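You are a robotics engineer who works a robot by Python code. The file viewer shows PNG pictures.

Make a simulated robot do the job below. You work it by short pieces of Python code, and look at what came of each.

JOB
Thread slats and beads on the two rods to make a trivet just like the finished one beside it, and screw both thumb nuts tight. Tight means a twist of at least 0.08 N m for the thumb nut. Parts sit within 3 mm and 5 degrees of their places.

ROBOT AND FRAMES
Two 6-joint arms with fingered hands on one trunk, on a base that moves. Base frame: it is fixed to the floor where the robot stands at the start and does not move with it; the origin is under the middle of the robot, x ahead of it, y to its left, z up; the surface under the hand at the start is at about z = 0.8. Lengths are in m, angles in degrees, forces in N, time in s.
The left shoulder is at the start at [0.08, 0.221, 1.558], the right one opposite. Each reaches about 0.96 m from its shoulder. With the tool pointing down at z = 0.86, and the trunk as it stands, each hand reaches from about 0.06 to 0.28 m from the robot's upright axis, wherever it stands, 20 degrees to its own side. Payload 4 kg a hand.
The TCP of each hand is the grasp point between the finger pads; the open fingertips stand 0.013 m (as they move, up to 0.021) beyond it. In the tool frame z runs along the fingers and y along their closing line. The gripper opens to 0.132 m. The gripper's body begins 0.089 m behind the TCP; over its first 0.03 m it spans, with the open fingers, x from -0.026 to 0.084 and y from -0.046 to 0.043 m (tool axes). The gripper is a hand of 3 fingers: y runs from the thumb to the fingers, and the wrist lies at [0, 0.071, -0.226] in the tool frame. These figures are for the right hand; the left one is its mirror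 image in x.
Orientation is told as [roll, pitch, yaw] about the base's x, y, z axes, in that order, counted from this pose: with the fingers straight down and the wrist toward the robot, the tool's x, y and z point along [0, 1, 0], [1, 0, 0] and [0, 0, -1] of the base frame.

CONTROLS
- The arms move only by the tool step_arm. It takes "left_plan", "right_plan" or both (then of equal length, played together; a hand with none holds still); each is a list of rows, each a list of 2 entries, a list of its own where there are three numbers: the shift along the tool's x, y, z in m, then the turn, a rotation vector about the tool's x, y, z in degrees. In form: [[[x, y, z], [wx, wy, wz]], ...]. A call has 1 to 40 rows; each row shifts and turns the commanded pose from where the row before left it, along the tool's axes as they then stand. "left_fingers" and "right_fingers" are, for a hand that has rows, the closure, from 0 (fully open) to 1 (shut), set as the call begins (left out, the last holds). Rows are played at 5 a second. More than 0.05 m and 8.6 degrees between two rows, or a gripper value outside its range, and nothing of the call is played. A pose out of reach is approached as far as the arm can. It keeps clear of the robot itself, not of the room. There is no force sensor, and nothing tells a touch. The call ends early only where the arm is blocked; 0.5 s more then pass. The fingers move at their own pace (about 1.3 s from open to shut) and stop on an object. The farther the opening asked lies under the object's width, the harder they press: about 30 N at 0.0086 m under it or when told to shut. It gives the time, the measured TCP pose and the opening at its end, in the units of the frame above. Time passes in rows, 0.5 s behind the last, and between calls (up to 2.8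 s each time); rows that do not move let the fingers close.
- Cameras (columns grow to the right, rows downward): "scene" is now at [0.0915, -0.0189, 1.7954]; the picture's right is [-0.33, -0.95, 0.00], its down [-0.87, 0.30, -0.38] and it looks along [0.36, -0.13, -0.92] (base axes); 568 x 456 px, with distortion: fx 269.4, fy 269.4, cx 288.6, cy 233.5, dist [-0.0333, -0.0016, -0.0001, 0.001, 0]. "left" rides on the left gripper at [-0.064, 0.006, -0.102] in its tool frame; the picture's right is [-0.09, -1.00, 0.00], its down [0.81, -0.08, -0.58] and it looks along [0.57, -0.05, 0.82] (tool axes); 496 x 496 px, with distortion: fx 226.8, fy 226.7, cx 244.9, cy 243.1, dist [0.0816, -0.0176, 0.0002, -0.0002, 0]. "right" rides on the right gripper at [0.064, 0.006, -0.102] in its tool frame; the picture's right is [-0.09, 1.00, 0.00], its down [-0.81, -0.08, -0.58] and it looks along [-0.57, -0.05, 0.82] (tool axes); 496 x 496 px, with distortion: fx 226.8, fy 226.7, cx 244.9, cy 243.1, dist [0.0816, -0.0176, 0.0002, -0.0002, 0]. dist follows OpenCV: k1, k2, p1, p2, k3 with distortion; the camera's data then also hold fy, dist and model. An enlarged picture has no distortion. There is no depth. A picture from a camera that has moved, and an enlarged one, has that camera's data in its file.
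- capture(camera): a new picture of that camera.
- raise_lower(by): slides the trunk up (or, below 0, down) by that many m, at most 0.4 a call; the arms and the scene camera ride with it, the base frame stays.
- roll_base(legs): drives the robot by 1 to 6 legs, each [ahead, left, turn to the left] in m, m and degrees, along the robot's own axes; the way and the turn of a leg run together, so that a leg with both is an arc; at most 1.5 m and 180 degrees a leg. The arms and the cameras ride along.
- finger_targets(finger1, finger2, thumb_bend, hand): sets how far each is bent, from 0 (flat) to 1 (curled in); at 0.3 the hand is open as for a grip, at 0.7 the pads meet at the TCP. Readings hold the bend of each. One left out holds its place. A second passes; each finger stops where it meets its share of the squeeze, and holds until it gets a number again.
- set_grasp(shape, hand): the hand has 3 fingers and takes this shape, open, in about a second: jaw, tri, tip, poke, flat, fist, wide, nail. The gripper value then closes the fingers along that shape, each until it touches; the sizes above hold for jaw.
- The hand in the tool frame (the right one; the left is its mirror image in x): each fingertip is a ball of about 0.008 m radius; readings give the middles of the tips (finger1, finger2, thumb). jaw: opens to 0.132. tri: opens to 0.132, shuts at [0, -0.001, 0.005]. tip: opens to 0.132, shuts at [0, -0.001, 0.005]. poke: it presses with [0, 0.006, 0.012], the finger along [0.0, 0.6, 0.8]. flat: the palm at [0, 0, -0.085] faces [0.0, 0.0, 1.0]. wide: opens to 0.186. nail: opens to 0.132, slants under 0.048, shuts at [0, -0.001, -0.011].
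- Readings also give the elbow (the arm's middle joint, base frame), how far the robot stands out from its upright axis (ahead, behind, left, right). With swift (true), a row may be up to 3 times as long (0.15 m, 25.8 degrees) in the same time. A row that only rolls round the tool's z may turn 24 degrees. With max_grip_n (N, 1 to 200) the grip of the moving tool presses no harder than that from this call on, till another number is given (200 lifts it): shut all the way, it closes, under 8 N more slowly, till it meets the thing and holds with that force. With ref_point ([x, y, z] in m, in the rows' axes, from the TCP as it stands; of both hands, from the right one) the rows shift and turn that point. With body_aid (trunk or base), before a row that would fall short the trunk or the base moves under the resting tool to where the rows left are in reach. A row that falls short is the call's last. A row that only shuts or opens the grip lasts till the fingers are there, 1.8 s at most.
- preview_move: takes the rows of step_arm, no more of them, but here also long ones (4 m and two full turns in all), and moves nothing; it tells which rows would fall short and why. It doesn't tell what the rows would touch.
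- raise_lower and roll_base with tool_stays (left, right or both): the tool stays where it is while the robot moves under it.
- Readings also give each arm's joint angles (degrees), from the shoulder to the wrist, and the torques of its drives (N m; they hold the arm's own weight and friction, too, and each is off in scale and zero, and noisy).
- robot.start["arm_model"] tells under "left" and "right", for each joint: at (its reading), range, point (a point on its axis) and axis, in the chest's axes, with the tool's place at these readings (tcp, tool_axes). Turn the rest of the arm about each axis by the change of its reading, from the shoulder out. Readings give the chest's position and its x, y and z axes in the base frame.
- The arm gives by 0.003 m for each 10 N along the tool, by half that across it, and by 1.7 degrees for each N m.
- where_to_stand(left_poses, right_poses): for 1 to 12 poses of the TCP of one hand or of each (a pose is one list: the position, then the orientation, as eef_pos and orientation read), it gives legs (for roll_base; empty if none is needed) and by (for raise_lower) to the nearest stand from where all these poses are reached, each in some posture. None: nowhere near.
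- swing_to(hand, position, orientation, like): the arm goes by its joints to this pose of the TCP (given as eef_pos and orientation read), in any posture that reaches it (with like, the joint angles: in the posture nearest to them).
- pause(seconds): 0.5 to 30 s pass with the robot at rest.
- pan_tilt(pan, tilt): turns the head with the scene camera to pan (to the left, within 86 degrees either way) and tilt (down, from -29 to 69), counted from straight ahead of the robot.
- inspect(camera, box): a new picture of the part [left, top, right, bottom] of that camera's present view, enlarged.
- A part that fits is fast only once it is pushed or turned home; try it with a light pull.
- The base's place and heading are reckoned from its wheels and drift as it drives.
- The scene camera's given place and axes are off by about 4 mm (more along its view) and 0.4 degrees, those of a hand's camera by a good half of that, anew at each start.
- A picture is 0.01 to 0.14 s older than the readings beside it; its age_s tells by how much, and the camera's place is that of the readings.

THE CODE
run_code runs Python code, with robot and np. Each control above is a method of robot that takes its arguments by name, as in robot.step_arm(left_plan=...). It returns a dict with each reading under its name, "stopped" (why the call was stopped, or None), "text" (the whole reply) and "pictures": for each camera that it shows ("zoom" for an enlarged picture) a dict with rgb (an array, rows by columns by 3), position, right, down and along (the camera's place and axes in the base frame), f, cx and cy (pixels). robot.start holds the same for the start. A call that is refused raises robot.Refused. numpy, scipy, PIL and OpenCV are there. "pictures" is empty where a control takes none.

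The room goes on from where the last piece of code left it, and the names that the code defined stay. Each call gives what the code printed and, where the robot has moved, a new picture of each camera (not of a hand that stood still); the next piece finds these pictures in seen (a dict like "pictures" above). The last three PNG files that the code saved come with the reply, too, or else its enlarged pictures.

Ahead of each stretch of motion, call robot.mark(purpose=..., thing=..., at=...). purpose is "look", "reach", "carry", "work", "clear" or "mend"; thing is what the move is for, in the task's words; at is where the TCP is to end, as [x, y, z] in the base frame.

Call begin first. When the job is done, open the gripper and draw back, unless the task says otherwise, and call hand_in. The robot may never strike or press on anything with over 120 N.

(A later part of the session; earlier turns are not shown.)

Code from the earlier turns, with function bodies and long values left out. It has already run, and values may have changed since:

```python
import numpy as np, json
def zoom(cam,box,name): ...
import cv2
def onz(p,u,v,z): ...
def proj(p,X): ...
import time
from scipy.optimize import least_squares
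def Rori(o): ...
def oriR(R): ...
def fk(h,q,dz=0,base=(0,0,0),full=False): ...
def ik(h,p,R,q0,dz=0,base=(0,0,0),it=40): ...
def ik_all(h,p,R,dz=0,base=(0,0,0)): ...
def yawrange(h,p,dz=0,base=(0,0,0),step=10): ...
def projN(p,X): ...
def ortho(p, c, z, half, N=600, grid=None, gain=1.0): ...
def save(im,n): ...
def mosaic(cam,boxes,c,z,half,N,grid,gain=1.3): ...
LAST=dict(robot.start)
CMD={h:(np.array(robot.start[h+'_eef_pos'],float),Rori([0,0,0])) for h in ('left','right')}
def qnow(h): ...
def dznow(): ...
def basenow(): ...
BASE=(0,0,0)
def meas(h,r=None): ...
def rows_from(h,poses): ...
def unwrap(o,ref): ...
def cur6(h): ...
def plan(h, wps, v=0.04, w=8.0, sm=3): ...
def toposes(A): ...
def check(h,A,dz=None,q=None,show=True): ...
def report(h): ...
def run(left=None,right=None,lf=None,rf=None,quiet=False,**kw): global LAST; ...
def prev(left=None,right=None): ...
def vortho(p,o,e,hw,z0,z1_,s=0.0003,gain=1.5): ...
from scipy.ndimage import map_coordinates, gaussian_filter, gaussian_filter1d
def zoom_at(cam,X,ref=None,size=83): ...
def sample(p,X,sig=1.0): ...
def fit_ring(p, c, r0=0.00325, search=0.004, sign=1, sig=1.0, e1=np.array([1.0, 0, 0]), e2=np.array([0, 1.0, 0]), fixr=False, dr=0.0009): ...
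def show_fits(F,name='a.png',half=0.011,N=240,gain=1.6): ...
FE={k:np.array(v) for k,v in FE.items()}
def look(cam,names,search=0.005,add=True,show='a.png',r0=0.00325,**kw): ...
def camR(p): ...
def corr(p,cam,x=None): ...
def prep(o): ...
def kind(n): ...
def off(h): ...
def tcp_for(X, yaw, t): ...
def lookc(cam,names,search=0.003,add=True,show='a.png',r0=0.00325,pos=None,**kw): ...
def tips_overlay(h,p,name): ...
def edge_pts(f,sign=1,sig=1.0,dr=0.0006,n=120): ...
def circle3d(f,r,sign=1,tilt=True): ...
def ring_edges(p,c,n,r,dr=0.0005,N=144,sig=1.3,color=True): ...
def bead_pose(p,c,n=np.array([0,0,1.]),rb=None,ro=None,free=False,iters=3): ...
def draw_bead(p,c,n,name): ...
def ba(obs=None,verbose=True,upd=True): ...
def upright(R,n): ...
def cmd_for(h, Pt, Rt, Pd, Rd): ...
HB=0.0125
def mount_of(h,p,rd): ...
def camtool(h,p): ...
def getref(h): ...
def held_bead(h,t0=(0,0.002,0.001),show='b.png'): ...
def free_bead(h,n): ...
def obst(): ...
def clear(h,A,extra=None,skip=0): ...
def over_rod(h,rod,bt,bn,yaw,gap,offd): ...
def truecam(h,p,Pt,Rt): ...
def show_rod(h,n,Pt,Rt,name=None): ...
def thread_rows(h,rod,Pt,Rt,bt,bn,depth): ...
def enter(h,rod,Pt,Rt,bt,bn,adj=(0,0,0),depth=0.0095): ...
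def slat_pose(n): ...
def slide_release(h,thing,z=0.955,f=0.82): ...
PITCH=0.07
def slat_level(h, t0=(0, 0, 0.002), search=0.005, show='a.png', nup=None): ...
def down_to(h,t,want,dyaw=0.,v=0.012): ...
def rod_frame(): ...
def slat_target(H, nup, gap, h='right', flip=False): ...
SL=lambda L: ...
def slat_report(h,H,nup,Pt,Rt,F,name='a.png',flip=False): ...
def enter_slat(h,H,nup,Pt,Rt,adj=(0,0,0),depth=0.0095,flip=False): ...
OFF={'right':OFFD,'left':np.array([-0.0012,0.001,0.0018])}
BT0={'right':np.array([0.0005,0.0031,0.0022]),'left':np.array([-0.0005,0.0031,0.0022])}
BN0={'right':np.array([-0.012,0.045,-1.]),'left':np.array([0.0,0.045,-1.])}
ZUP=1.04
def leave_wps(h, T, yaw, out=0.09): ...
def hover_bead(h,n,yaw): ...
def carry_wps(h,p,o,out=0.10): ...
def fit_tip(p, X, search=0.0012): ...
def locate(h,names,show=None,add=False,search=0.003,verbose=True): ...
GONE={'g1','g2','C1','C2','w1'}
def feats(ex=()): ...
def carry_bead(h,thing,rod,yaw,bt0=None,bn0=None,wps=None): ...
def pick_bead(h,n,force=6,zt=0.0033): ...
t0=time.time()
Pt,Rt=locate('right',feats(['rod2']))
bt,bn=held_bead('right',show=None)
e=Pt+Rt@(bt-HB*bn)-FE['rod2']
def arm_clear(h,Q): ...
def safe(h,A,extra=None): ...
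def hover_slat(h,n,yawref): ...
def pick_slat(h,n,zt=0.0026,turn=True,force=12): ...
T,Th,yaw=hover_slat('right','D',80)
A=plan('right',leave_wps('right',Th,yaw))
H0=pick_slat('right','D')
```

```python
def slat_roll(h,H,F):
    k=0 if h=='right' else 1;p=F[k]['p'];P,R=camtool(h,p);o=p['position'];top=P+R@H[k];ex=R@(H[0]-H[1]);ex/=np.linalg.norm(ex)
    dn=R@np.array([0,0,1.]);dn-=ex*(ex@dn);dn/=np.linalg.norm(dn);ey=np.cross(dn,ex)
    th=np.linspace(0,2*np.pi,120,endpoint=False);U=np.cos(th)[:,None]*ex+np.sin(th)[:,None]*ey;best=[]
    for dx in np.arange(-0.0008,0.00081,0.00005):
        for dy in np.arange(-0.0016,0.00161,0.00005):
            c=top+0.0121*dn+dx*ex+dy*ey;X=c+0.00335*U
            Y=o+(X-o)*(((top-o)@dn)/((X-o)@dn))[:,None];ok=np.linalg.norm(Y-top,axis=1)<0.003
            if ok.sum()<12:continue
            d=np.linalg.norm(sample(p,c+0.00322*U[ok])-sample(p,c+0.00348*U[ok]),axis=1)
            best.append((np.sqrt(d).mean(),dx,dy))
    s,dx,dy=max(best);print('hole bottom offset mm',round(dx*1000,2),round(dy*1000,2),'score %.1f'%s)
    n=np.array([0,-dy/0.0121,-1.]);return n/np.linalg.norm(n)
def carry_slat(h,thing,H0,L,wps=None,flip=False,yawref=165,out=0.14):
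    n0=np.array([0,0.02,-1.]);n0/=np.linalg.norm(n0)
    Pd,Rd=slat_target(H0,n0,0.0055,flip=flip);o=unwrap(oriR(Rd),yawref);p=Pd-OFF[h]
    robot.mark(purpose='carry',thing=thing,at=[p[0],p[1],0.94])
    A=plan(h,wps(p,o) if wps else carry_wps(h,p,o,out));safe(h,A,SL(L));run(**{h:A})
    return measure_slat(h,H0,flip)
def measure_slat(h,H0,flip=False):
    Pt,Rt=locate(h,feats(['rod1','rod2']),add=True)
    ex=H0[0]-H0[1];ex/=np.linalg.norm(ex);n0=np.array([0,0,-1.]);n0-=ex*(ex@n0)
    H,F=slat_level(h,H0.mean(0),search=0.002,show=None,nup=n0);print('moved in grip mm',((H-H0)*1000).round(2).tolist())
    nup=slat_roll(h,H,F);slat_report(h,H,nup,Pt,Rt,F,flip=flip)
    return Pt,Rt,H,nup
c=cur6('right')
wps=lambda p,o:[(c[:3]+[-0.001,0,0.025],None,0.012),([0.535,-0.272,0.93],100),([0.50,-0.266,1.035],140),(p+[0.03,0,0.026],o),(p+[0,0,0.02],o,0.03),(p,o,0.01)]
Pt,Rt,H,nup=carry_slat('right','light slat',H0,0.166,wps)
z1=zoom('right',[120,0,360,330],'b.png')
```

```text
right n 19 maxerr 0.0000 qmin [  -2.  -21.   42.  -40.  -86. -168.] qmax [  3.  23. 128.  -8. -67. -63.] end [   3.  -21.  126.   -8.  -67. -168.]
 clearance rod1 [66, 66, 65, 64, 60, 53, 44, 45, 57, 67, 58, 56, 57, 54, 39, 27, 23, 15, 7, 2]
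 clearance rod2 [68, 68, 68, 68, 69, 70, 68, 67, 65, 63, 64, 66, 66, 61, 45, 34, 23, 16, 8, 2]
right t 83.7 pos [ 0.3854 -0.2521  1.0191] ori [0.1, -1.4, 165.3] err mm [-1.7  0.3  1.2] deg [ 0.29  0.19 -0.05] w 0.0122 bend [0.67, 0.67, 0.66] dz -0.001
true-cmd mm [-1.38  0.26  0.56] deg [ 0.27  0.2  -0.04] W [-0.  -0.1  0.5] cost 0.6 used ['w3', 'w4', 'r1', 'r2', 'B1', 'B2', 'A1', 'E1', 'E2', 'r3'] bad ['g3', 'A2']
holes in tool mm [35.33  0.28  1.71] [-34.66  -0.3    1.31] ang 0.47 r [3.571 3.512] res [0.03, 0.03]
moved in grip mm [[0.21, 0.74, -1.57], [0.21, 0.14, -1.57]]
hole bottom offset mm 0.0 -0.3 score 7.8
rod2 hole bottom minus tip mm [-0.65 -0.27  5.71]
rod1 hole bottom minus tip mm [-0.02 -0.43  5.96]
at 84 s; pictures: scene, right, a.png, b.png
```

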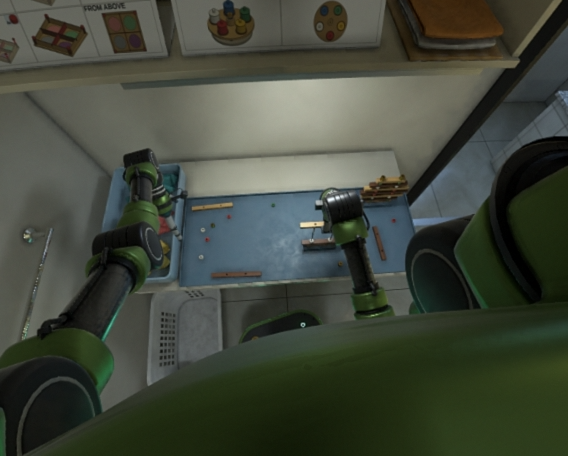

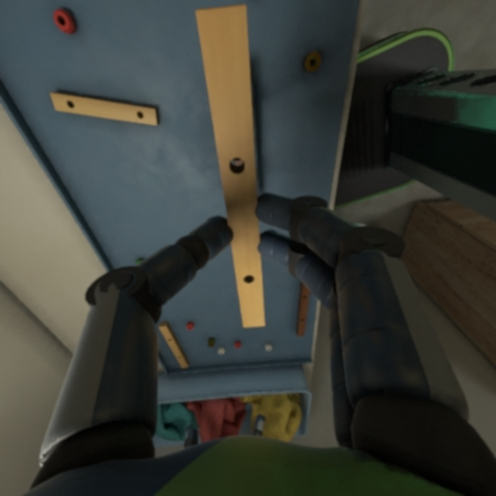

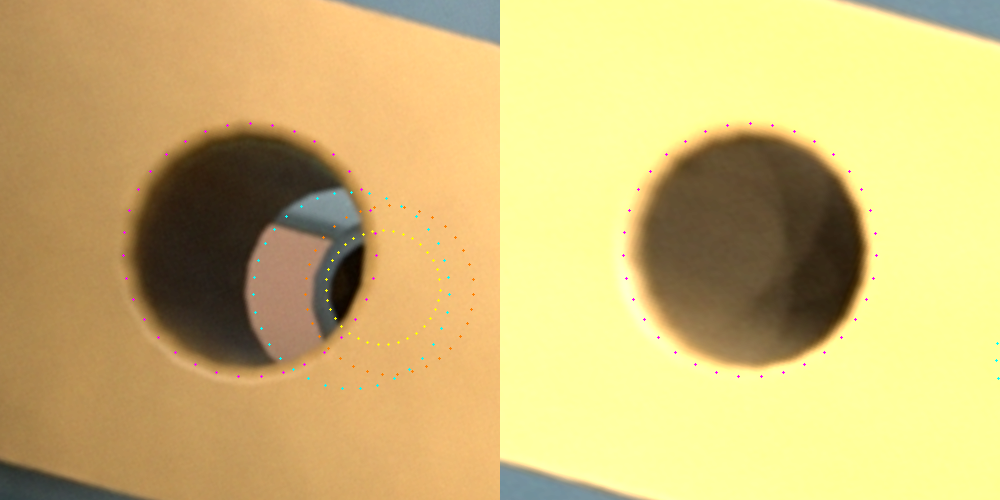

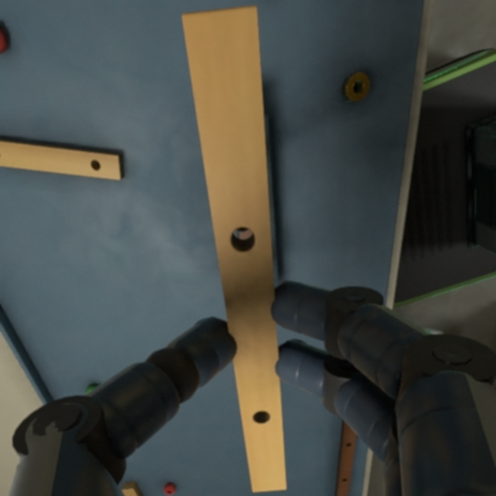

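```python
def slat_pitch(h,H,L):
    ref=getref(h);P,R=camtool(h,ref);o=ref['position'];A_,B_=P+R@H[0],P+R@H[1];ex=(A_-B_)/PITCH;m=(A_+B_)/2;ey=np.cross(R[:,2],ex);E=[]
    for s in(1,-1):
        X=m+s*L/2*ex;u,v=proj(ref,X)
        if not(2<v<494):print('end out of view');return H
        p=corr(zoom_at(h,X,ref),h);ss=np.arange(-0.005,0.005,0.00002)
        pts=X+ss[:,None,None]*ex+np.linspace(-0.005,0.005,11)[None,:,None]*ey
        I=sample(p,pts).mean(1);g=np.linalg.norm(gaussian_filter1d(I,5,axis=0,order=1,mode='nearest'),axis=1);E.append(X+ss[g.argmax()]*ex)
    D=[(X-o)/np.linalg.norm(X-o) for X in (A_,B_,E[0],E[1])]
    def res(x):
        a,b=o+x[0]*D[0],o+x[1]*D[1];e=(a-b)/np.linalg.norm(a-b);mm=(a+b)/2
        return np.r_[(np.linalg.norm(a-b)-PITCH),np.cross(mm+x[2]*e-o,D[2]),np.cross(mm-x[2]*e-o,D[3])]*1000
    s=least_squares(res,[np.linalg.norm(A_-o),np.linalg.norm(B_-o),L/2]);H2=np.array([R.T@(o+s.x[i]*D[i]-P) for i in(0,1)])
    print('length %.1f'%(2000*s.x[2]),'holes',(H2*1000).round(2).tolist(),'pitch deg %.2f'%np.degrees((H2[0][2]-H2[1][2])/PITCH))
    return H2
H2=slat_pitch('right',H,0.165)
```

```text
length 165.7 holes [[35.28, 0.26, 1.89], [-34.72, -0.3, 1.36]] pitch deg 0.43
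at 84 s; pictures: 421_zoom.png, 422_zoom.png
```

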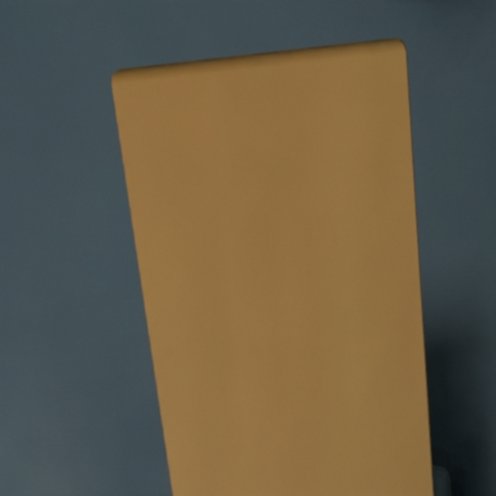

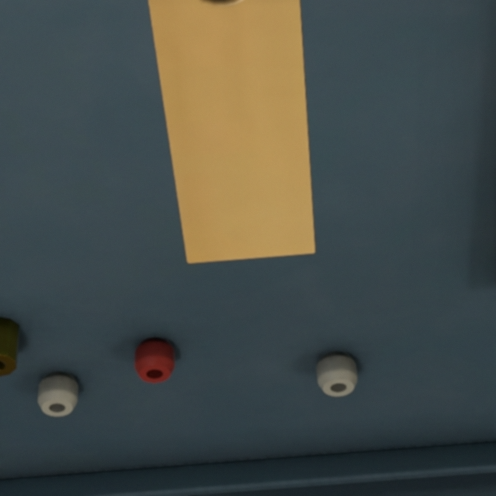

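```python
enter_slat('right',H2,nup,Pt,Rt)
```

```text
right t 85.3 pos [ 0.3856 -0.2512  1.0045] ori [0.6, -1.4, 165.9] err mm [-1.8  0.9  1.8] deg [0.09 0.22 0.03] w 0.0122 bend [0.67, 0.67, 0.66] dz -0.001
[-0.46, 2.95, -0.54, 8.16, -0.15, 0.4, -0.08]
at 85 s; pictures: scene, right, a.png
```

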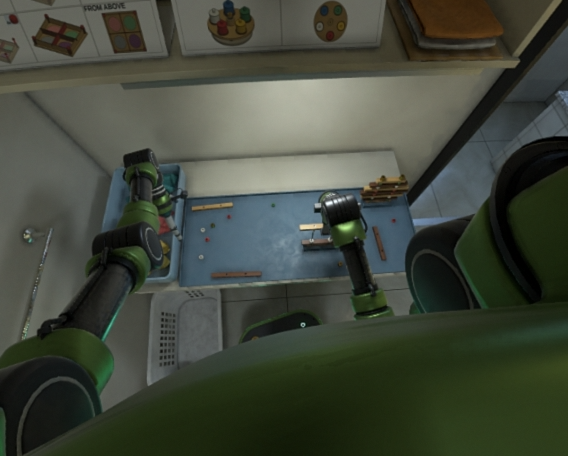

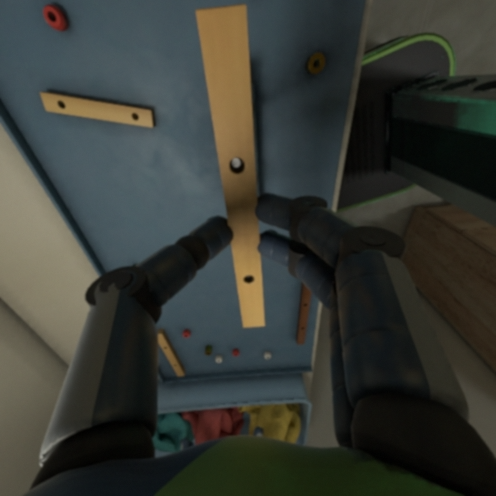

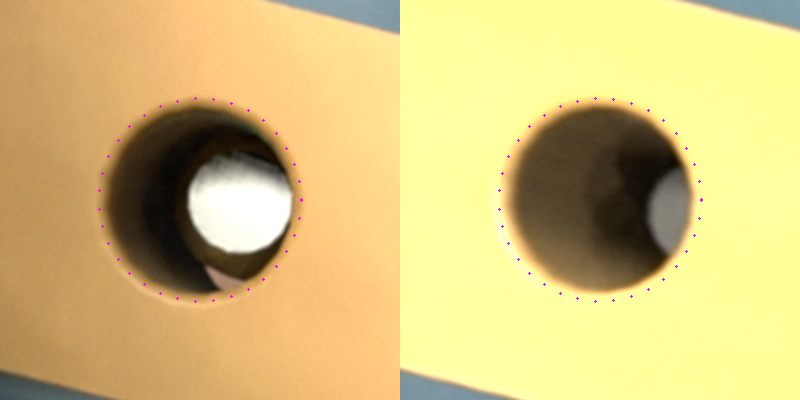

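```python
slide_release('right','light slat',z=0.932,f=0.82)
z2=zoom('scene',[280,205,370,277],'c.png')
zM=corr(zoom('scene',[345,155,435,227],'b.png'),'scene')
FE_n={}
for nm,uv in(('m1',(241,142)),('m2',(364,134))):
    f=fit_ring(zM,onz(zM,*uv,1.007),r0=0.0033,search=0.003);FE_n[nm]=f['c'];print(f['c'],f['r'],f['res'])
a,b=FE_n['m1'],FE_n['m2'];k=0.07/np.linalg.norm(a-b);o=zM['position'];a=o+k*(a-o);b=o+k*(b-o);print(a,b)
e=(b-a)/0.07;n=np.array([e[1],-e[0],0]);MC=(a+b)/2;ME=e
im=vortho(zM,MC+0.008*n,e,0.11,0.80,1.02)
save(im,'a.png');print(MC,e)
```

```text
right t 88.0 pos [ 0.385  -0.2524  0.9352] ori [0.6, -1.0, 165.8] err mm [-2.4 -0.3  3.2] deg [-0.01 -0.17 -0.07] w 0.022 bend [0.63, 0.63, 0.63] dz -0.001
[ 0.4917 -0.5108  1.007 ] 0.0031069430882419663 0.0702751654985366
[ 0.4742 -0.5781  1.007 ] 0.0031873374582786136 0.09679087800578942
[ 0.4942 -0.5137  1.0022] [ 0.4766 -0.5815  1.0022]
[ 0.4854 -0.5476  1.0022] [-0.2516 -0.9678  0.    ]
at 88 s; pictures: scene, right, c.png, b.png, a.png
```

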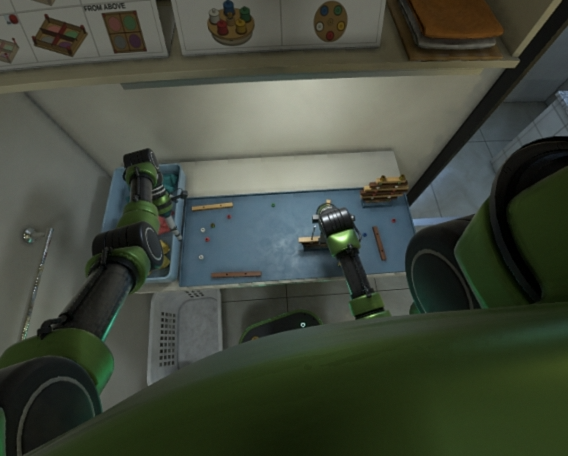

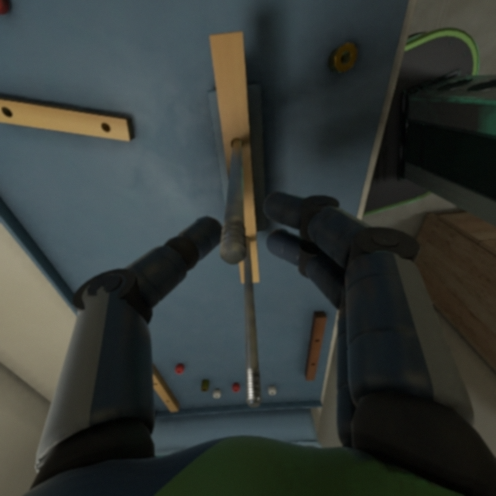

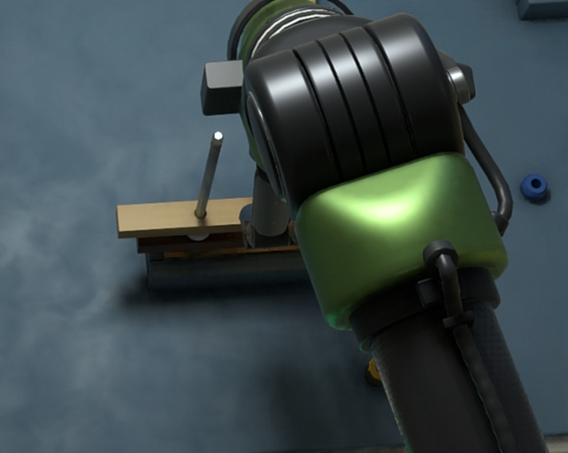

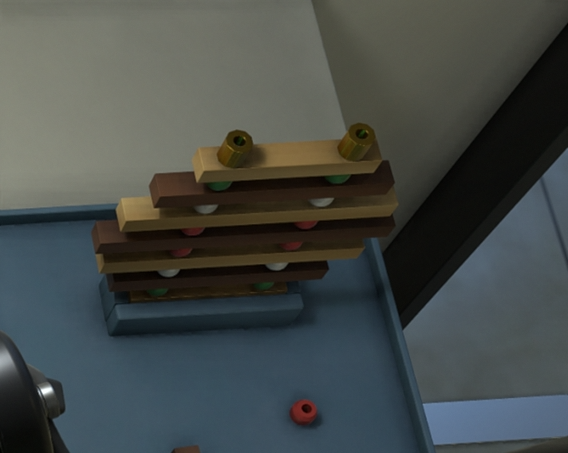

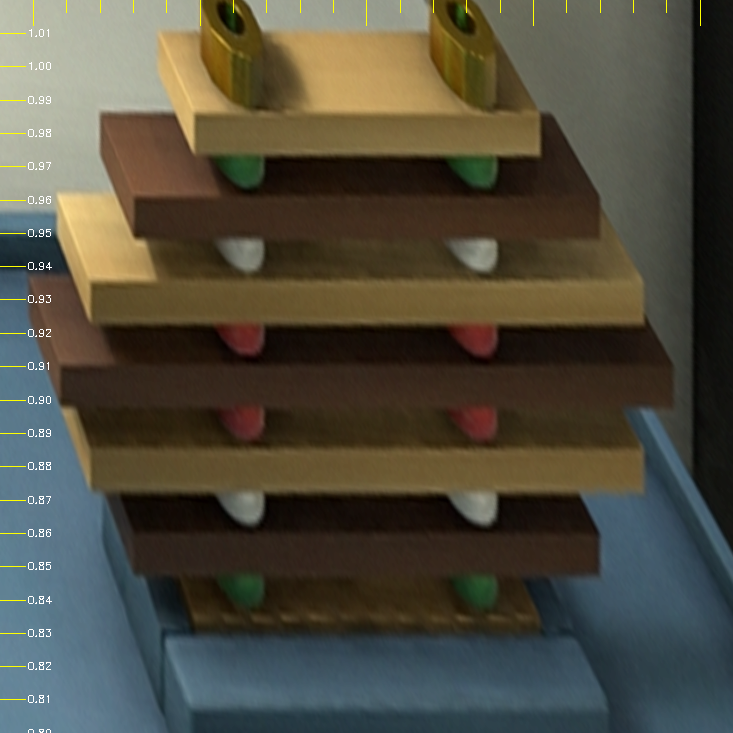

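```python
BOX=[((-0.021,0.021),(0.0,0.035),(-0.012,0.0145)),((-0.01,0.01),(-0.035,0.0),(-0.012,0.0145)),((-0.025,0.025),(0.0,0.064),(-0.089,-0.012)),((-0.013,0.013),(-0.064,0.0),(-0.089,-0.012)),
 ((-0.028,0.028),(-0.047,0.047),(-0.138,-0.083)),((0.028,0.086),(-0.016,0.028),(-0.14,-0.085)),((-0.045,0.045),(-0.04,0.07),(-0.18,-0.138)),((-0.06,0.06),(-0.01,0.13),(-0.29,-0.18))]
LEN=[0.104,0.14,0.166,0.184,0.166,0.14,0.104];NS=[3]
def stack_pts(c,e,n,nuts):
    nn=np.array([e[1],-e[0]]);P=[]
    for i in range(n):
        for z in(0.835+0.025*i,0.8225+0.025*i):
            for w in(-0.008,0.008):P+=[[*(c[:2]+s*e[:2]+w*nn),z] for s in np.linspace(-LEN[i]/2,LEN[i]/2,15)]
    for w in(-0.021,0.021):P+=[[*(c[:2]+s*e[:2]+w*nn),0.832] for s in np.linspace(-0.066,0.066,15)]
    if nuts:P+=[[*(c[:2]+(s+a)*e[:2]+b*nn),1.003] for s in(-0.035,0.035) for a,b in((0.008,0),(-0.008,0),(0,0.008),(0,-0.008))]
    return np.array(P)
def obst():
    O={}
    for n in('rod1','rod2'):O[n]=np.array([[FE[n][0],FE[n][1],z] for z in np.linspace(0.83,FE[n][2],30)])
    O['model']=stack_pts(MC,ME,7,True);O['stack']=stack_pts(rod_frame()[0],(FE['rod2']-FE['rod1'])/0.07,NS[0],False)
    return O
def dist1(h,a,X,extra=None):
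    Y=(X-a[:3])@Rori(a[3:])
    if h=='left':Y=Y*[-1,1,1]
    return min(np.linalg.norm(np.maximum(0,np.maximum(np.array(b)[:,0]-Y,Y-np.array(b)[:,1])),axis=1).min() for b in BOX+(extra or []))
def clear(h,A,extra=None):
    A=np.vstack([cur6(h),A]);t=np.linspace(0,len(A)-1,3*(len(A)-1)+1);D=np.stack([np.interp(t,np.arange(len(A)),A[:,i]) for i in range(6)],1)
    out={}
    for n,X in obst().items():
        ds=np.array([dist1(h,a,X,extra) for a in D])-(0.003 if n[:3]=='rod' else 0)
        out[n]=[int(round(1000*ds[max(0,i-1):i+2].min())) for i in range(0,len(ds),3)]
        if min(out[n])<40:print(' clearance',n,out[n])
    return out
O=obst()
for yaw in range(0,160,10):
    T,Th=hover_bead('right','r3',yaw)
    q,e=ik('right',T,Rori([0,0,yaw]),[10,10,60,-30,-80,-yaw]);q2,e2=ik('right',T+[0,0,0.06],Rori([0,0,yaw]),q)
    print(yaw,[round(1000*dist1('right',np.r_[T+[0,0,dz],0,0,yaw],O['model'])) for dz in(0,0.02,0.05,0.08,0.12)],q.round(),round(e,4),q2.round(),round(e2,4))
```

```text
0 [24, 27, 27, 27, 36] [ 21.  31.  29. -13. -98. -18.] 0.0089 [  21.   27.   47.  -14. -111.  -21.] 0.0
10 [23, 27, 27, 27, 35] [ 19.  31.  29. -18. -96. -25.] 0.0057 [  19.   26.   48.  -20. -109.  -30.] 0.0
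20 [21, 26, 28, 28, 36] [ 18.  39.  12. -24. -85. -29.] 0.0001 [ 17. 124.   2. -65. -79. 172.] 1.0766
30 [16, 23, 30, 31, 38] [ 17.  32.  26. -28. -88. -39.] 0.0 [  17.   23.   54.  -29. -104.  -47.] 0.0
40 [11, 17, 25, 27, 35] [ 16.  28.  33. -32. -87. -47.] 0.0 [  16.   21.   57.  -33. -100.  -56.] 0.0
50 [5, 9, 18, 21, 29] [ 16.  25.  39. -36. -84. -55.] 0.0 [ 16.  18.  60. -36. -96. -64.] 0.0
60 [0, 4, 13, 14, 19] [ 15.  22.  43. -39. -80. -63.] 0.0 [ 15.  16.  63. -38. -91. -72.] 0.0
70 [0, 5, 5, 6, 8] [ 15.  19.  48. -41. -76. -71.] 0.0 [ 15.  14.  66. -40. -86. -80.] 0.0
80 [0, 0, 0, 0, 6] [ 15.  17.  52. -43. -70. -79.] 0.0 [ 15.  12.  69. -41. -80. -88.] 0.0
90 [0, 0, 0, 0, 6] [ 15.  14.  55. -43. -65. -88.] 0.0 [ 15.  10.  71. -40. -74. -96.] 0.0
100 [0, 0, 0, 0, 6] [ 16.  12.  58. -43. -58. -97.] 0.0 [  16.    8.   74.  -39.  -67. -105.] 0.0
110 [0, 0, 0, 0, 10] [  17.   10.   61.  -41.  -52. -106.] 0.0 [  17.    7.   76.  -36.  -61. -115.] 0.0
120 [0, 1, 1, 5, 17] [  18.    9.   63.  -37.  -46. -118.] 0.0 [  18.    5.   78.  -32.  -55. -126.] 0.0
130 [3, 9, 11, 12, 27] [  19.    7.   64.  -31.  -40. -131.] 0.0 [  19.    4.   79.  -25.  -50. -139.] 0.0
140 [5, 13, 20, 20, 31] [  21.    7.   65.  -21.  -36. -147.] 0.0 [  21.    3.   80.  -17.  -46. -153.] 0.0
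150 [7, 10, 13, 18, 36] [  22.    6.   66.   -9.  -33. -167.] 0.0 [  22.    3.   81.   -7.  -44. -169.] 0.0
at 88 s; pictures: none, as the robot has not moved
```

```python
T,Th=hover_bead('right','r3',142)
robot.mark(purpose='reach',thing='red bead',at=T.tolist())
c=cur6('right')
A=plan('right',[([c[0],c[1],ZUP],None),([0.45,-0.31,ZUP-0.008],150),(Th+[-0.004,0.02,0.075],142),(Th+[0,0.002,0.02],142,0.03),(Th,142,0.015)]);safe('right',A)
r=run(right=A,rf=0.83)
z2=zoom('scene',[315,160,410,236],'c.png')
t=free_bead('right','r3')
```

```text
right n 14 maxerr 0.0000 qmin [   3.  -21.   71.  -17.  -71. -168.] qmax [  21.    5.  126.   -8.  -39. -153.] end [  21.    5.   71.  -17.  -39. -153.]
 clearance rod1 [6, 6, 6, 11, 19, 32, 49, 57, 78, 102, 99, 86, 79, 77, 76]
 clearance rod2 [8, 8, 7, 9, 12, 19, 28, 30, 46, 69, 84, 65, 54, 49, 48]
 clearance model [187, 189, 195, 205, 196, 168, 135, 104, 73, 49, 32, 25, 17, 15, 15]
 clearance stack [32, 39, 62, 97, 125, 133, 121, 105, 93, 82, 77, 78, 81, 83, 82]
 forearm clearance {'rod1': 89, 'rod2': 44, 'model': 97, 'stack': 135}
right t 91.3 pos [ 0.5014 -0.407   0.8442] ori [-0.2, 0.0, 142.3] err mm [-2.8  0.1  1.5] deg [ 0.16 -0.12  0.3 ] w 0.0213 bend [0.63, 0.63, 0.64] dz 0.001
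r3 in tool mm [-0.66  1.9  23.12] q 0.89
at 91 s; pictures: scene, right, c.png, b.png
```

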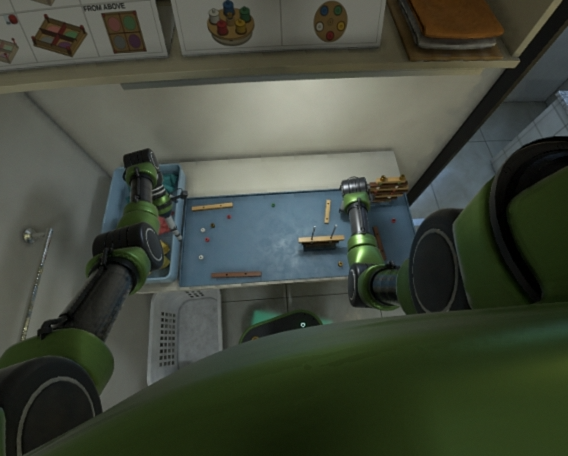

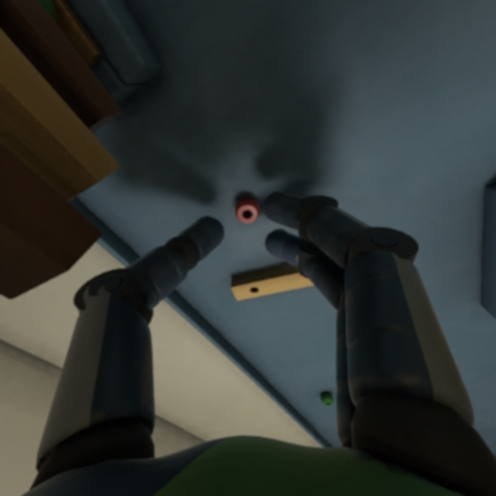

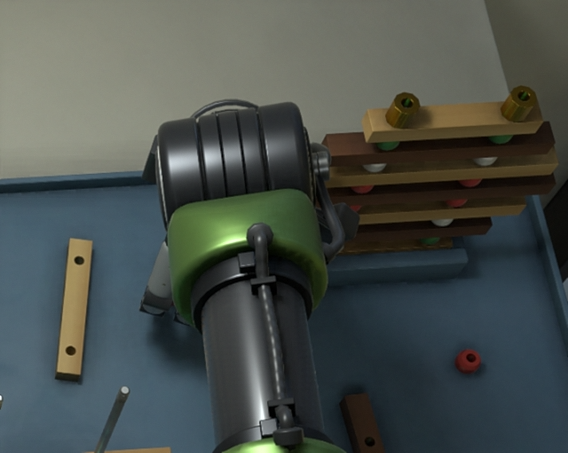

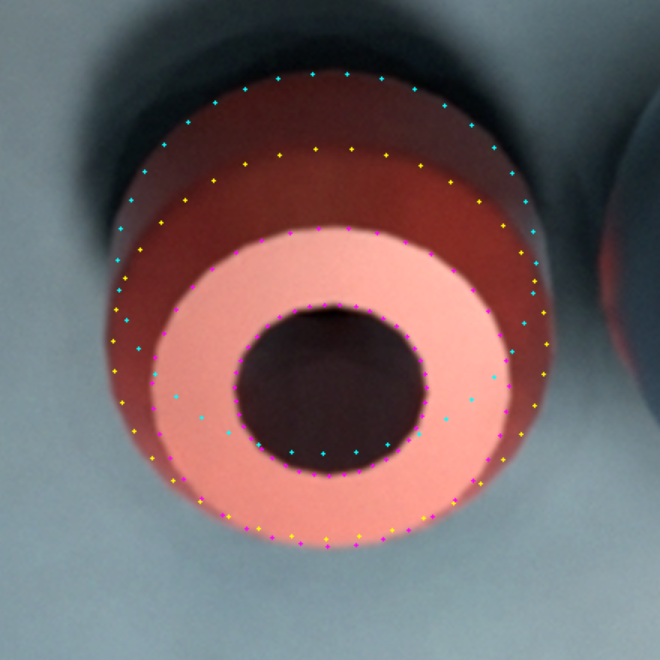

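```python
bt,bn=pick_bead('right','r3',zt=0.0026)
c=cur6('right')
wps=lambda p,o:[(c[:3]+[0,0.002,0.022],None,0.012),(c[:3]+[-0.006,0.022,0.09],None),([0.445,-0.335,ZUP-0.005],o),(p+[0,0,0.024],o,0.035),(p,o,0.01)]
Pt,Rt,bt,bn=carry_bead('right','red bead','rod2',148,wps=wps)
```

```text
r3 in tool mm [-0.66  1.9  23.13] q 0.89
r3 in tool mm [0.69 2.6  3.18] q 0.96
right t 93.8 pos [ 0.502  -0.4071  0.8245] ori [-0.2, 0.0, 142.3] err mm [-3.4 -0.4  2.3] deg [ 0.16 -0.12  0.3 ] w 0.0068 bend [0.69, 0.68, 0.68] dz 0.001
[0.56, 10.23, 0.07, 7.04, -0.22, 0.34, 0.01] [0.8, 9.8, -0.07, 7.33, -0.12, 0.35, 0.07] [[0.0115, 0.0106, 0.0051], [-0.0122, 0.0113, 0.0044], [-0.0002, -0.0109, 0.0036]]
bead top in tool mm [0.36 3.59 2.44] lean(tool x,y) deg [-1.1  3.4] sd z 0.01 q 0.85
right n 14 maxerr 0.0000 qmin [   8.  -20.   66.  -19.  -73. -162.] qmax [  21.    7.  127.  -11.  -35. -151.] end [   8.  -20.  125.  -16.  -69. -155.]
 clearance rod2 [43, 43, 44, 48, 65, 76, 56, 38, 37, 24, 21, 16, 8, 2, 0]
 clearance model [8, 8, 9, 18, 29, 38, 57, 82, 109, 135, 158, 174, 176, 173, 173]
 forearm clearance {'rod1': 81, 'rod2': 33, 'model': 88, 'stack': 120}
right t 97.0 pos [ 0.3791 -0.2882  1.0188] ori [-0.3, -1.4, 147.9] err mm [-2.  -0.4  2.7] deg [-0.15  0.06 -0.1 ] w 0.0058 bend [0.69, 0.68, 0.68] dz 0.000
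  rod1 seen minus map mm [-0.18 -0.01] r 1.972 res 0.02 n 71
true-cmd mm [-1.52  0.47  2.3 ] deg [-0.09  0.13 -0.14] W [ 0.   0.2 -0.5] cost 0.8 used ['g3', 'w3', 'r1', 'r2', 'A1', 'E1', 'E2', 'b1', 'rod1'] bad ['w4', 'B1', 'B2', 'A2']
bead top in tool mm [0.28 3.65 2.94] lean(tool x,y) deg [0.1 3.4] sd z 0.03 q 0.77
bottom minus rod mm [-0.4   0.21  4.5 ] lean [-1.8  0.7]
at 97 s; pictures: scene, right, a.png, b.png
```

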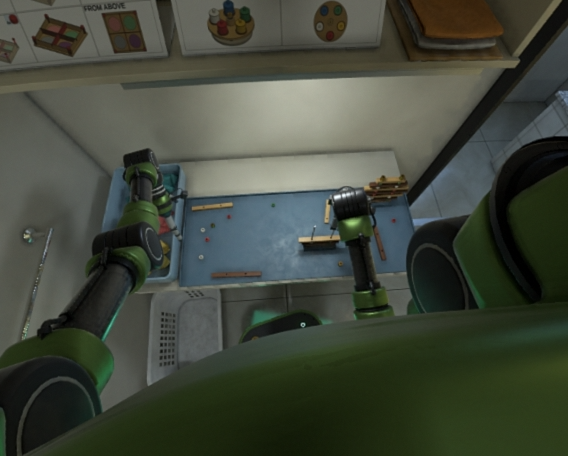

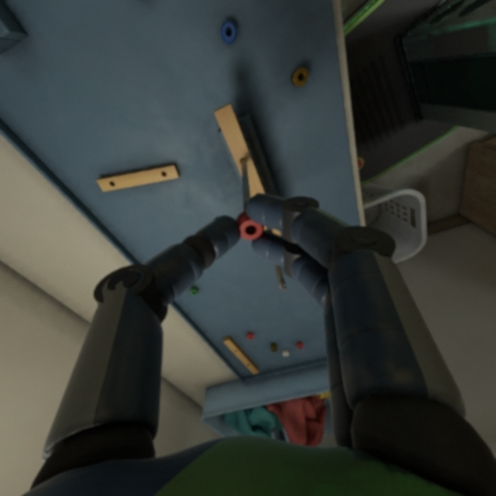

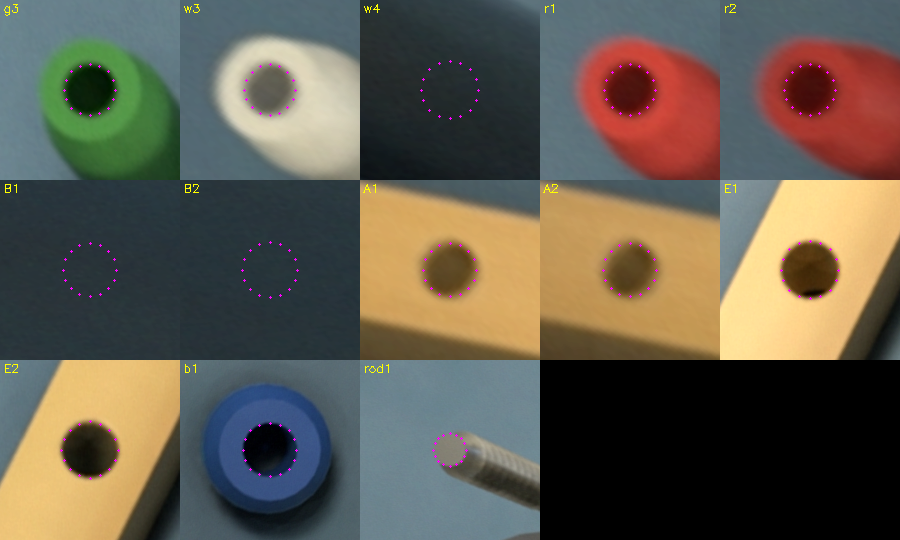

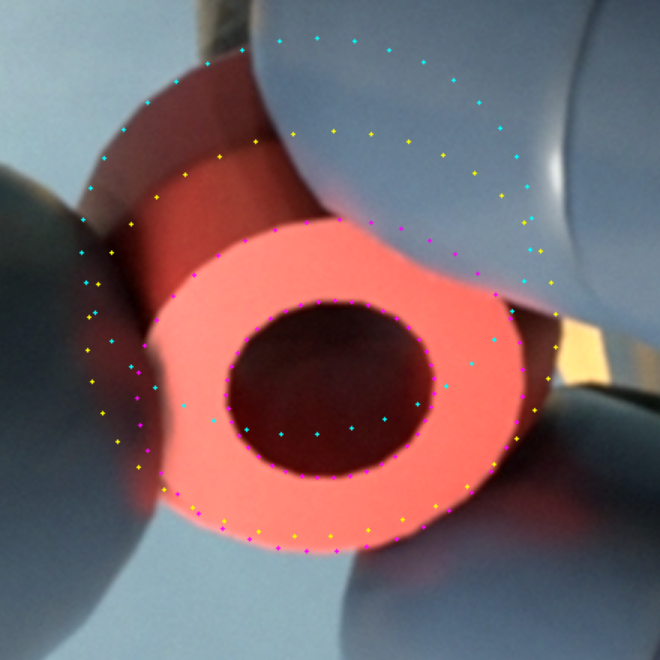

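```python
enter('right','rod2',Pt,Rt,bt,bn)
zK=corr(zoom('scene',[95,160,255,290],'a.png'),'scene')
pl=getref('left');save(cv2.resize(np.clip(pl['rgb']*1.4,0,255).astype('u1'),None,fx=2,fy=2),'c.png')
```

```text
right t 98.7 pos [ 0.3801 -0.288   1.0036] ori [0.2, -3.4, 147.8] err mm [-1.9  0.2  1.6] deg [-0.2   0.18 -0.17] w 0.0059 bend [0.69, 0.69, 0.68] dz 0.000
[0.23, 3.11, 0.02, 7.81, -0.17, 0.28, -0.09]
at 99 s; pictures: scene, right, b.png, a.png, c.png
```

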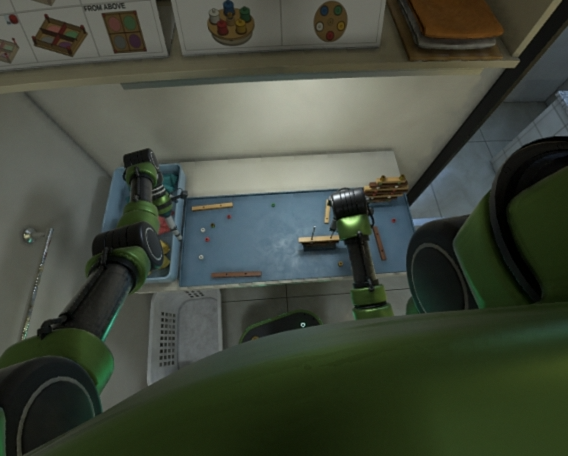

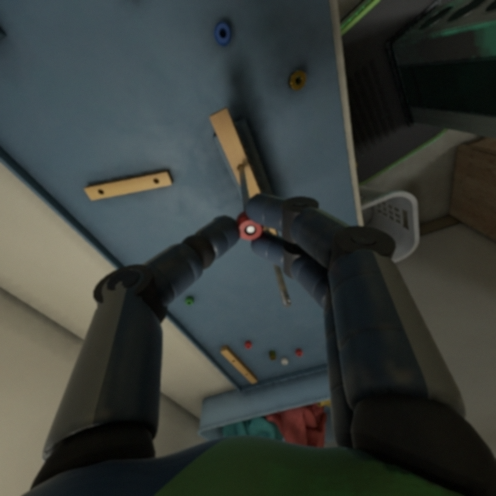

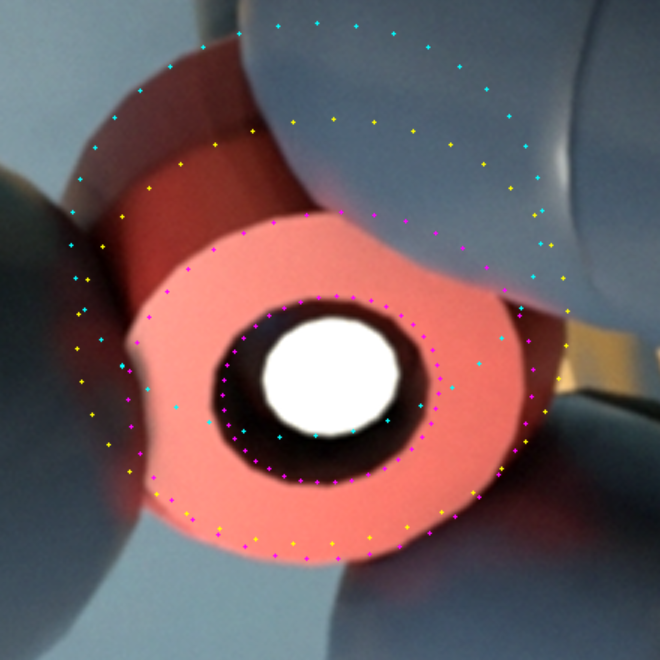

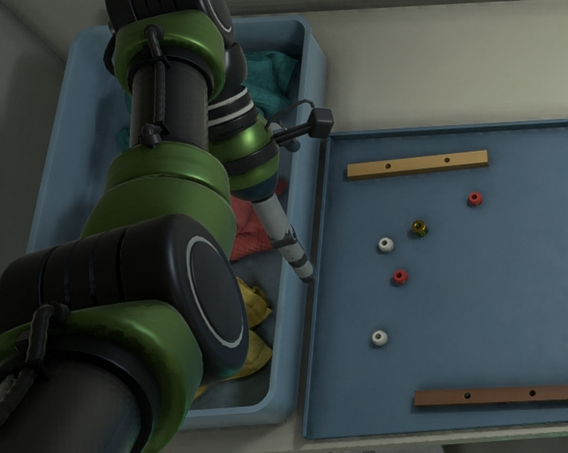

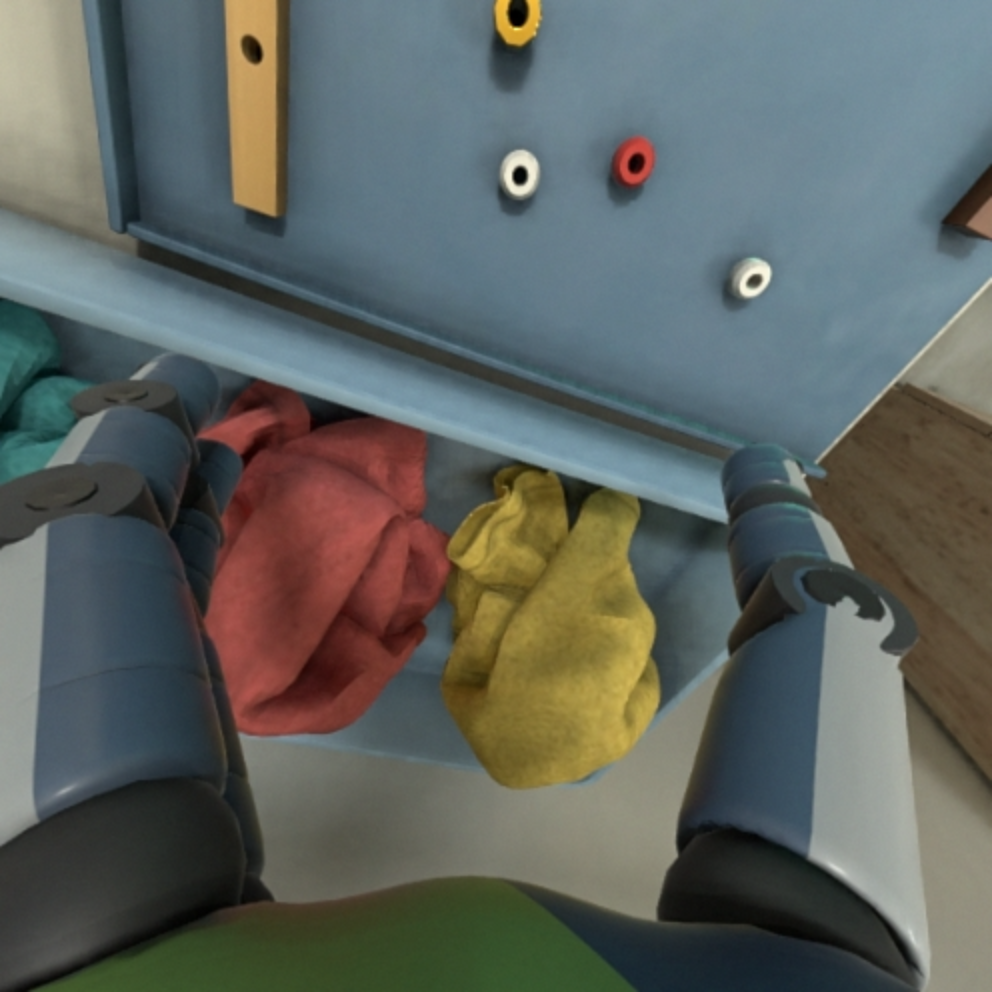

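```python
for z in(0.83,0.85,0.87,0.89,0.91):
    a,b=onz(pl,0,148.5,z),onz(pl,362,261,z);c,d=onz(zK,302,45,z),onz(zK,274,395,z)
    f=lambda a,b,x:a[1]+(b[1]-a[1])*(x-a[0])/(b[0]-a[0])
    print(z,[round(f(a,b,x),4) for x in(0.5,0.7)],[round(f(c,d,x),4) for x in(0.5,0.7)],onz(zK,311,22,z))
print('base corner',onz(zK,327,66,0.803))
print('outer base line',onz(pl,65,128,0.803),onz(pl,355,229,0.803))
print('tray rim',onz(pl,65,113,0.825),onz(pl,355,218,0.825))
```

```text
0.83 [np.float64(0.307), np.float64(0.2551)] [np.float64(0.2958), np.float64(0.2472)] [0.9153 0.1856 0.83  ]
0.85 [np.float64(0.2955), np.float64(0.2436)] [np.float64(0.2872), np.float64(0.2386)] [0.8982 0.1813 0.85  ]
0.87 [np.float64(0.284), np.float64(0.2321)] [np.float64(0.2786), np.float64(0.23)] [0.8811 0.1771 0.87  ]
0.89 [np.float64(0.2725), np.float64(0.2206)] [np.float64(0.27), np.float64(0.2214)] [0.864  0.1728 0.89  ]
0.91 [np.float64(0.261), np.float64(0.2091)] [np.float64(0.2614), np.float64(0.2128)] [0.847  0.1685 0.91  ]
base corner [0.8645 0.1841 0.803 ]
outer base line [0.765  0.2116 0.803 ] [0.4568 0.2925 0.803 ]
tray rim [0.7463 0.1954 0.825 ] [0.4755 0.2667 0.825 ]
at 99 s; pictures: none, as the robot has not moved
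```

```python
zR=corr(zoom('right',[190,340,340,490],'a.png'),'right')
```

```text
at 99 s; pictures: a.png
```

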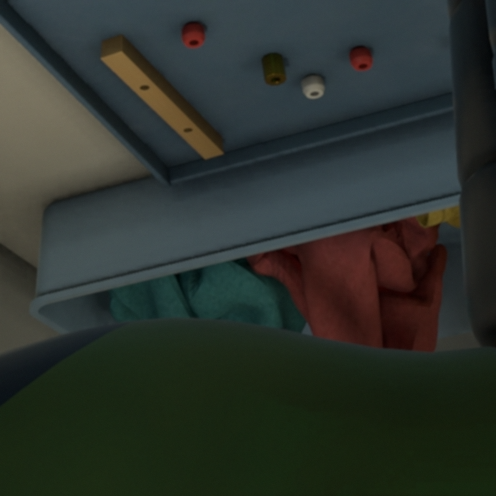

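```python
for z in(0.87,0.88,0.89,0.90,0.91):
    a,b=onz(zR,100,292,z),onz(zR,420,214,z);c,d=onz(pl,0,148.5,z),onz(pl,362,261,z)
    print(z,[round(f(a,b,x),4) for x in(0.55,0.7)],[round(f(c,d,x),4) for x in(0.55,0.7)])
_obst=obst
def obst():
    O=_obst();xs=np.linspace(0.36,0.87,50)
    O['basket']=np.array([[x,0.259-0.258*(x-0.5)+dy,z] for x in xs for z,dy in((0.895,0),(0.895,0.012),(0.87,0.004),(0.84,0.006),(0.81,0.008))])
    return O
O=obst()
for n in('r1','r2','w3','w4'):
  for yaw in(-120,-140,-155,-170):
    T,Th=hover_bead('left',n,yaw);S=[q for q in ik_all('left',T,Rori([0,0,yaw])) if q[4]<0]
    print(n,yaw,round(1000*dist1('left',np.r_[T,0,0,yaw],O['basket'])),[q.round().tolist() for q in S])
for yaw in(60,80,100,120):
    T,Th=hover_bead('right','r4',yaw);S=[q for q in ik_all('right',T,Rori([0,0,yaw])) if q[4]<0]
    print('r4',yaw,[round(1000*dist1('right',np.r_[T+[0,0,dz],0,0,yaw],O['model'])) for dz in(0,0.05,0.1)],[q.round().tolist() for q in S])
for n,yr in(('A',-180),('B',-180)):
    T,Th,yaw=hover_slat('left',n,yr)
    for dz in(0,-0.05,-0.08):
        for dy in(0,4,8):
            print(n,dz,round(yaw+dy,1),[q.round().tolist() for q in ik_all('left',T,Rori([0,0,yaw+dy]),dz)])
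```

```text
0.87 [np.float64(0.2814), np.float64(0.2434)] [np.float64(0.271), np.float64(0.2321)]
0.88 [np.float64(0.2527), np.float64(0.2147)] [np.float64(0.2653), np.float64(0.2263)]
0.89 [np.float64(0.2241), np.float64(0.1861)] [np.float64(0.2595), np.float64(0.2206)]
0.9 [np.float64(0.1954), np.float64(0.1574)] [np.float64(0.2538), np.float64(0.2148)]
0.91 [np.float64(0.1667), np.float64(0.1287)] [np.float64(0.248), np.float64(0.2091)]
r1 -120 106 []
r1 -140 109 []
r1 -155 96 []
r1 -170 89 [[-21.0, 33.0, 25.0, -43.0, -29.0, -116.0]]
r2 -120 22 [[-16.0, 17.0, 51.0, -44.0, -65.0, -86.0]]
r2 -140 27 [[-15.0, 13.0, 57.0, -42.0, -52.0, -104.0]]
r2 -155 17 [[-13.0, 10.0, 60.0, -35.0, -43.0, -122.0]]
r2 -170 13 [[-11.0, 9.0, 63.0, -23.0, -36.0, -144.0]]
w3 -120 4 [[-14.0, 28.0, 34.0, -46.0, -58.0, -82.0]]
w3 -140 10 [[-12.0, 22.0, 44.0, -44.0, -48.0, -102.0]]
w3 -155 13 [[-11.0, 19.0, 48.0, -37.0, -39.0, -121.0]]
w3 -170 13 [[-9.0, 17.0, 51.0, -23.0, -32.0, -145.0]]
w4 -120 1 [[-13.0, 4.0, 69.0, -42.0, -66.0, -91.0]]
w4 -140 7 [[-12.0, 1.0, 73.0, -39.0, -53.0, -110.0]]
w4 -155 13 [[-9.0, -1.0, 75.0, -32.0, -43.0, -128.0]]
w4 -170 13 [[-7.0, -3.0, 76.0, -18.0, -36.0, -152.0]]
r4 60 [0, 27, 38] [[41.0, 18.0, 50.0, -44.0, -66.0, -83.0]]
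r4 80 [20, 35, 52] [[42.0, 13.0, 56.0, -42.0, -54.0, -101.0]]
r4 100 [19, 35, 46] [[44.0, 10.0, 61.0, -34.0, -42.0, -124.0]]
r4 120 [16, 22, 24] [[47.0, 8.0, 63.0, -15.0, -33.0, -157.0]]
A 0 -191.7 []
A 0 -187.7 []
A 0 -183.7 []
A -0.05 -191.7 []
A -0.05 -187.7 []
A -0.05 -183.7 [[-12.0, 34.0, 32.0, -12.0, -27.0, -163.0]]
A -0.08 -191.7 []
A -0.08 -187.7 []
A -0.08 -183.7 [[-12.0, 30.0, 45.0, -9.0, -36.0, -166.0]]
B 0 -196.2 [[-28.0, -15.0, 88.0, -13.0, -34.0, -160.0]]
B 0 -192.2 [[-29.0, -15.0, 87.0, -19.0, -36.0, -152.0], [-29.0, -15.0, 87.0, 162.0, 35.0, 28.0]]
B 0 -188.2 [[-30.0, -14.0, 87.0, -23.0, -37.0, -144.0], [-30.0, -14.0, 87.0, 157.0, 37.0, 36.0]]
B -0.05 -196.2 [[-28.0, -17.0, 98.0, -11.0, -42.0, -163.0]]
B -0.05 -192.2 [[-29.0, -17.0, 98.0, -16.0, -43.0, -156.0]]
B -0.05 -188.2 [[-30.0, -17.0, 98.0, -20.0, -45.0, -149.0], [-30.0, -17.0, 98.0, 160.0, 45.0, 31.0]]
B -0.08 -196.2 [[-28.0, -18.0, 104.0, -10.0, -47.0, -164.0]]
B -0.08 -192.2 [[-29.0, -18.0, 104.0, -14.0, -48.0, -157.0]]
B -0.08 -188.2 [[-30.0, -18.0, 104.0, -18.0, -50.0, -151.0], [-30.0, -18.0, 104.0, 162.0, 50.0, 29.0]]
at 99 s; pictures: none, as the robot has not moved
```

```python
def obst():
    O=_obst();xs=np.linspace(0.36,0.87,50)
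    O['basket']=np.array([[x,0.267-0.258*(x-0.5)+dy,z] for x in xs for z,dy in((0.878,0),(0.878,0.014),(0.85,0.004),(0.83,0.006),(0.81,0.008))])
    return O
slide_release('right','red bead',z=0.955,f=0.83)
z1=zoom('right',[170,80,330,240],'c.png')
DZ=np.array([0,0,0.06])
TL,ThL=hover_bead('left','r1',-170);TR,ThR=hover_bead('right','r4',100)
AL=plan('left',[([0.59,0.185,0.94],-60),(ThL+DZ,-170)]);safe('left',AL)
c=cur6('right')
AR=plan('right',[([c[0],c[1],ZUP],None),([0.372,-0.40,ZUP-0.01],130),(ThR+DZ+[-0.012,0.02,0.04],102),(ThR+DZ,100,0.02)],v=0.03,w=5);safe('right',AR)
print(len(AL),len(AR))
```

```text
right t 101.1 pos [ 0.3808 -0.2878  0.9563] ori [0.2, -3.4, 147.8] err mm [-1.2  0.4  1.3] deg [-0.2   0.18 -0.17] w 0.022 bend [0.64, 0.64, 0.63] dz 0.000
left n 24 maxerr 0.0000 qmin [ -21.   22.   34.  -40. -114. -136.] qmax [ -0.  40.  59.  -1. -48.  -2.] end [ -21.   22.   58.  -27.  -48. -136.]
right n 17 maxerr 0.0000 qmin [   8.  -19.   80.  -27.  -74. -157.] qmax [  44.    6.  127.  -14.  -55. -135.] end [  44.    6.   80.  -27.  -55. -135.]
 clearance rod1 [38, 38, 38, 42, 50, 68, 91, 109, 128, 148, 169, 193, 209, 219, 229, 234, 237, 238]
 clearance rod2 [-3, -3, -3, -3, 12, 20, 29, 49, 65, 80, 100, 124, 150, 172, 178, 180, 179, 180]
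24 17
at 101 s; pictures: scene, right, c.png
```

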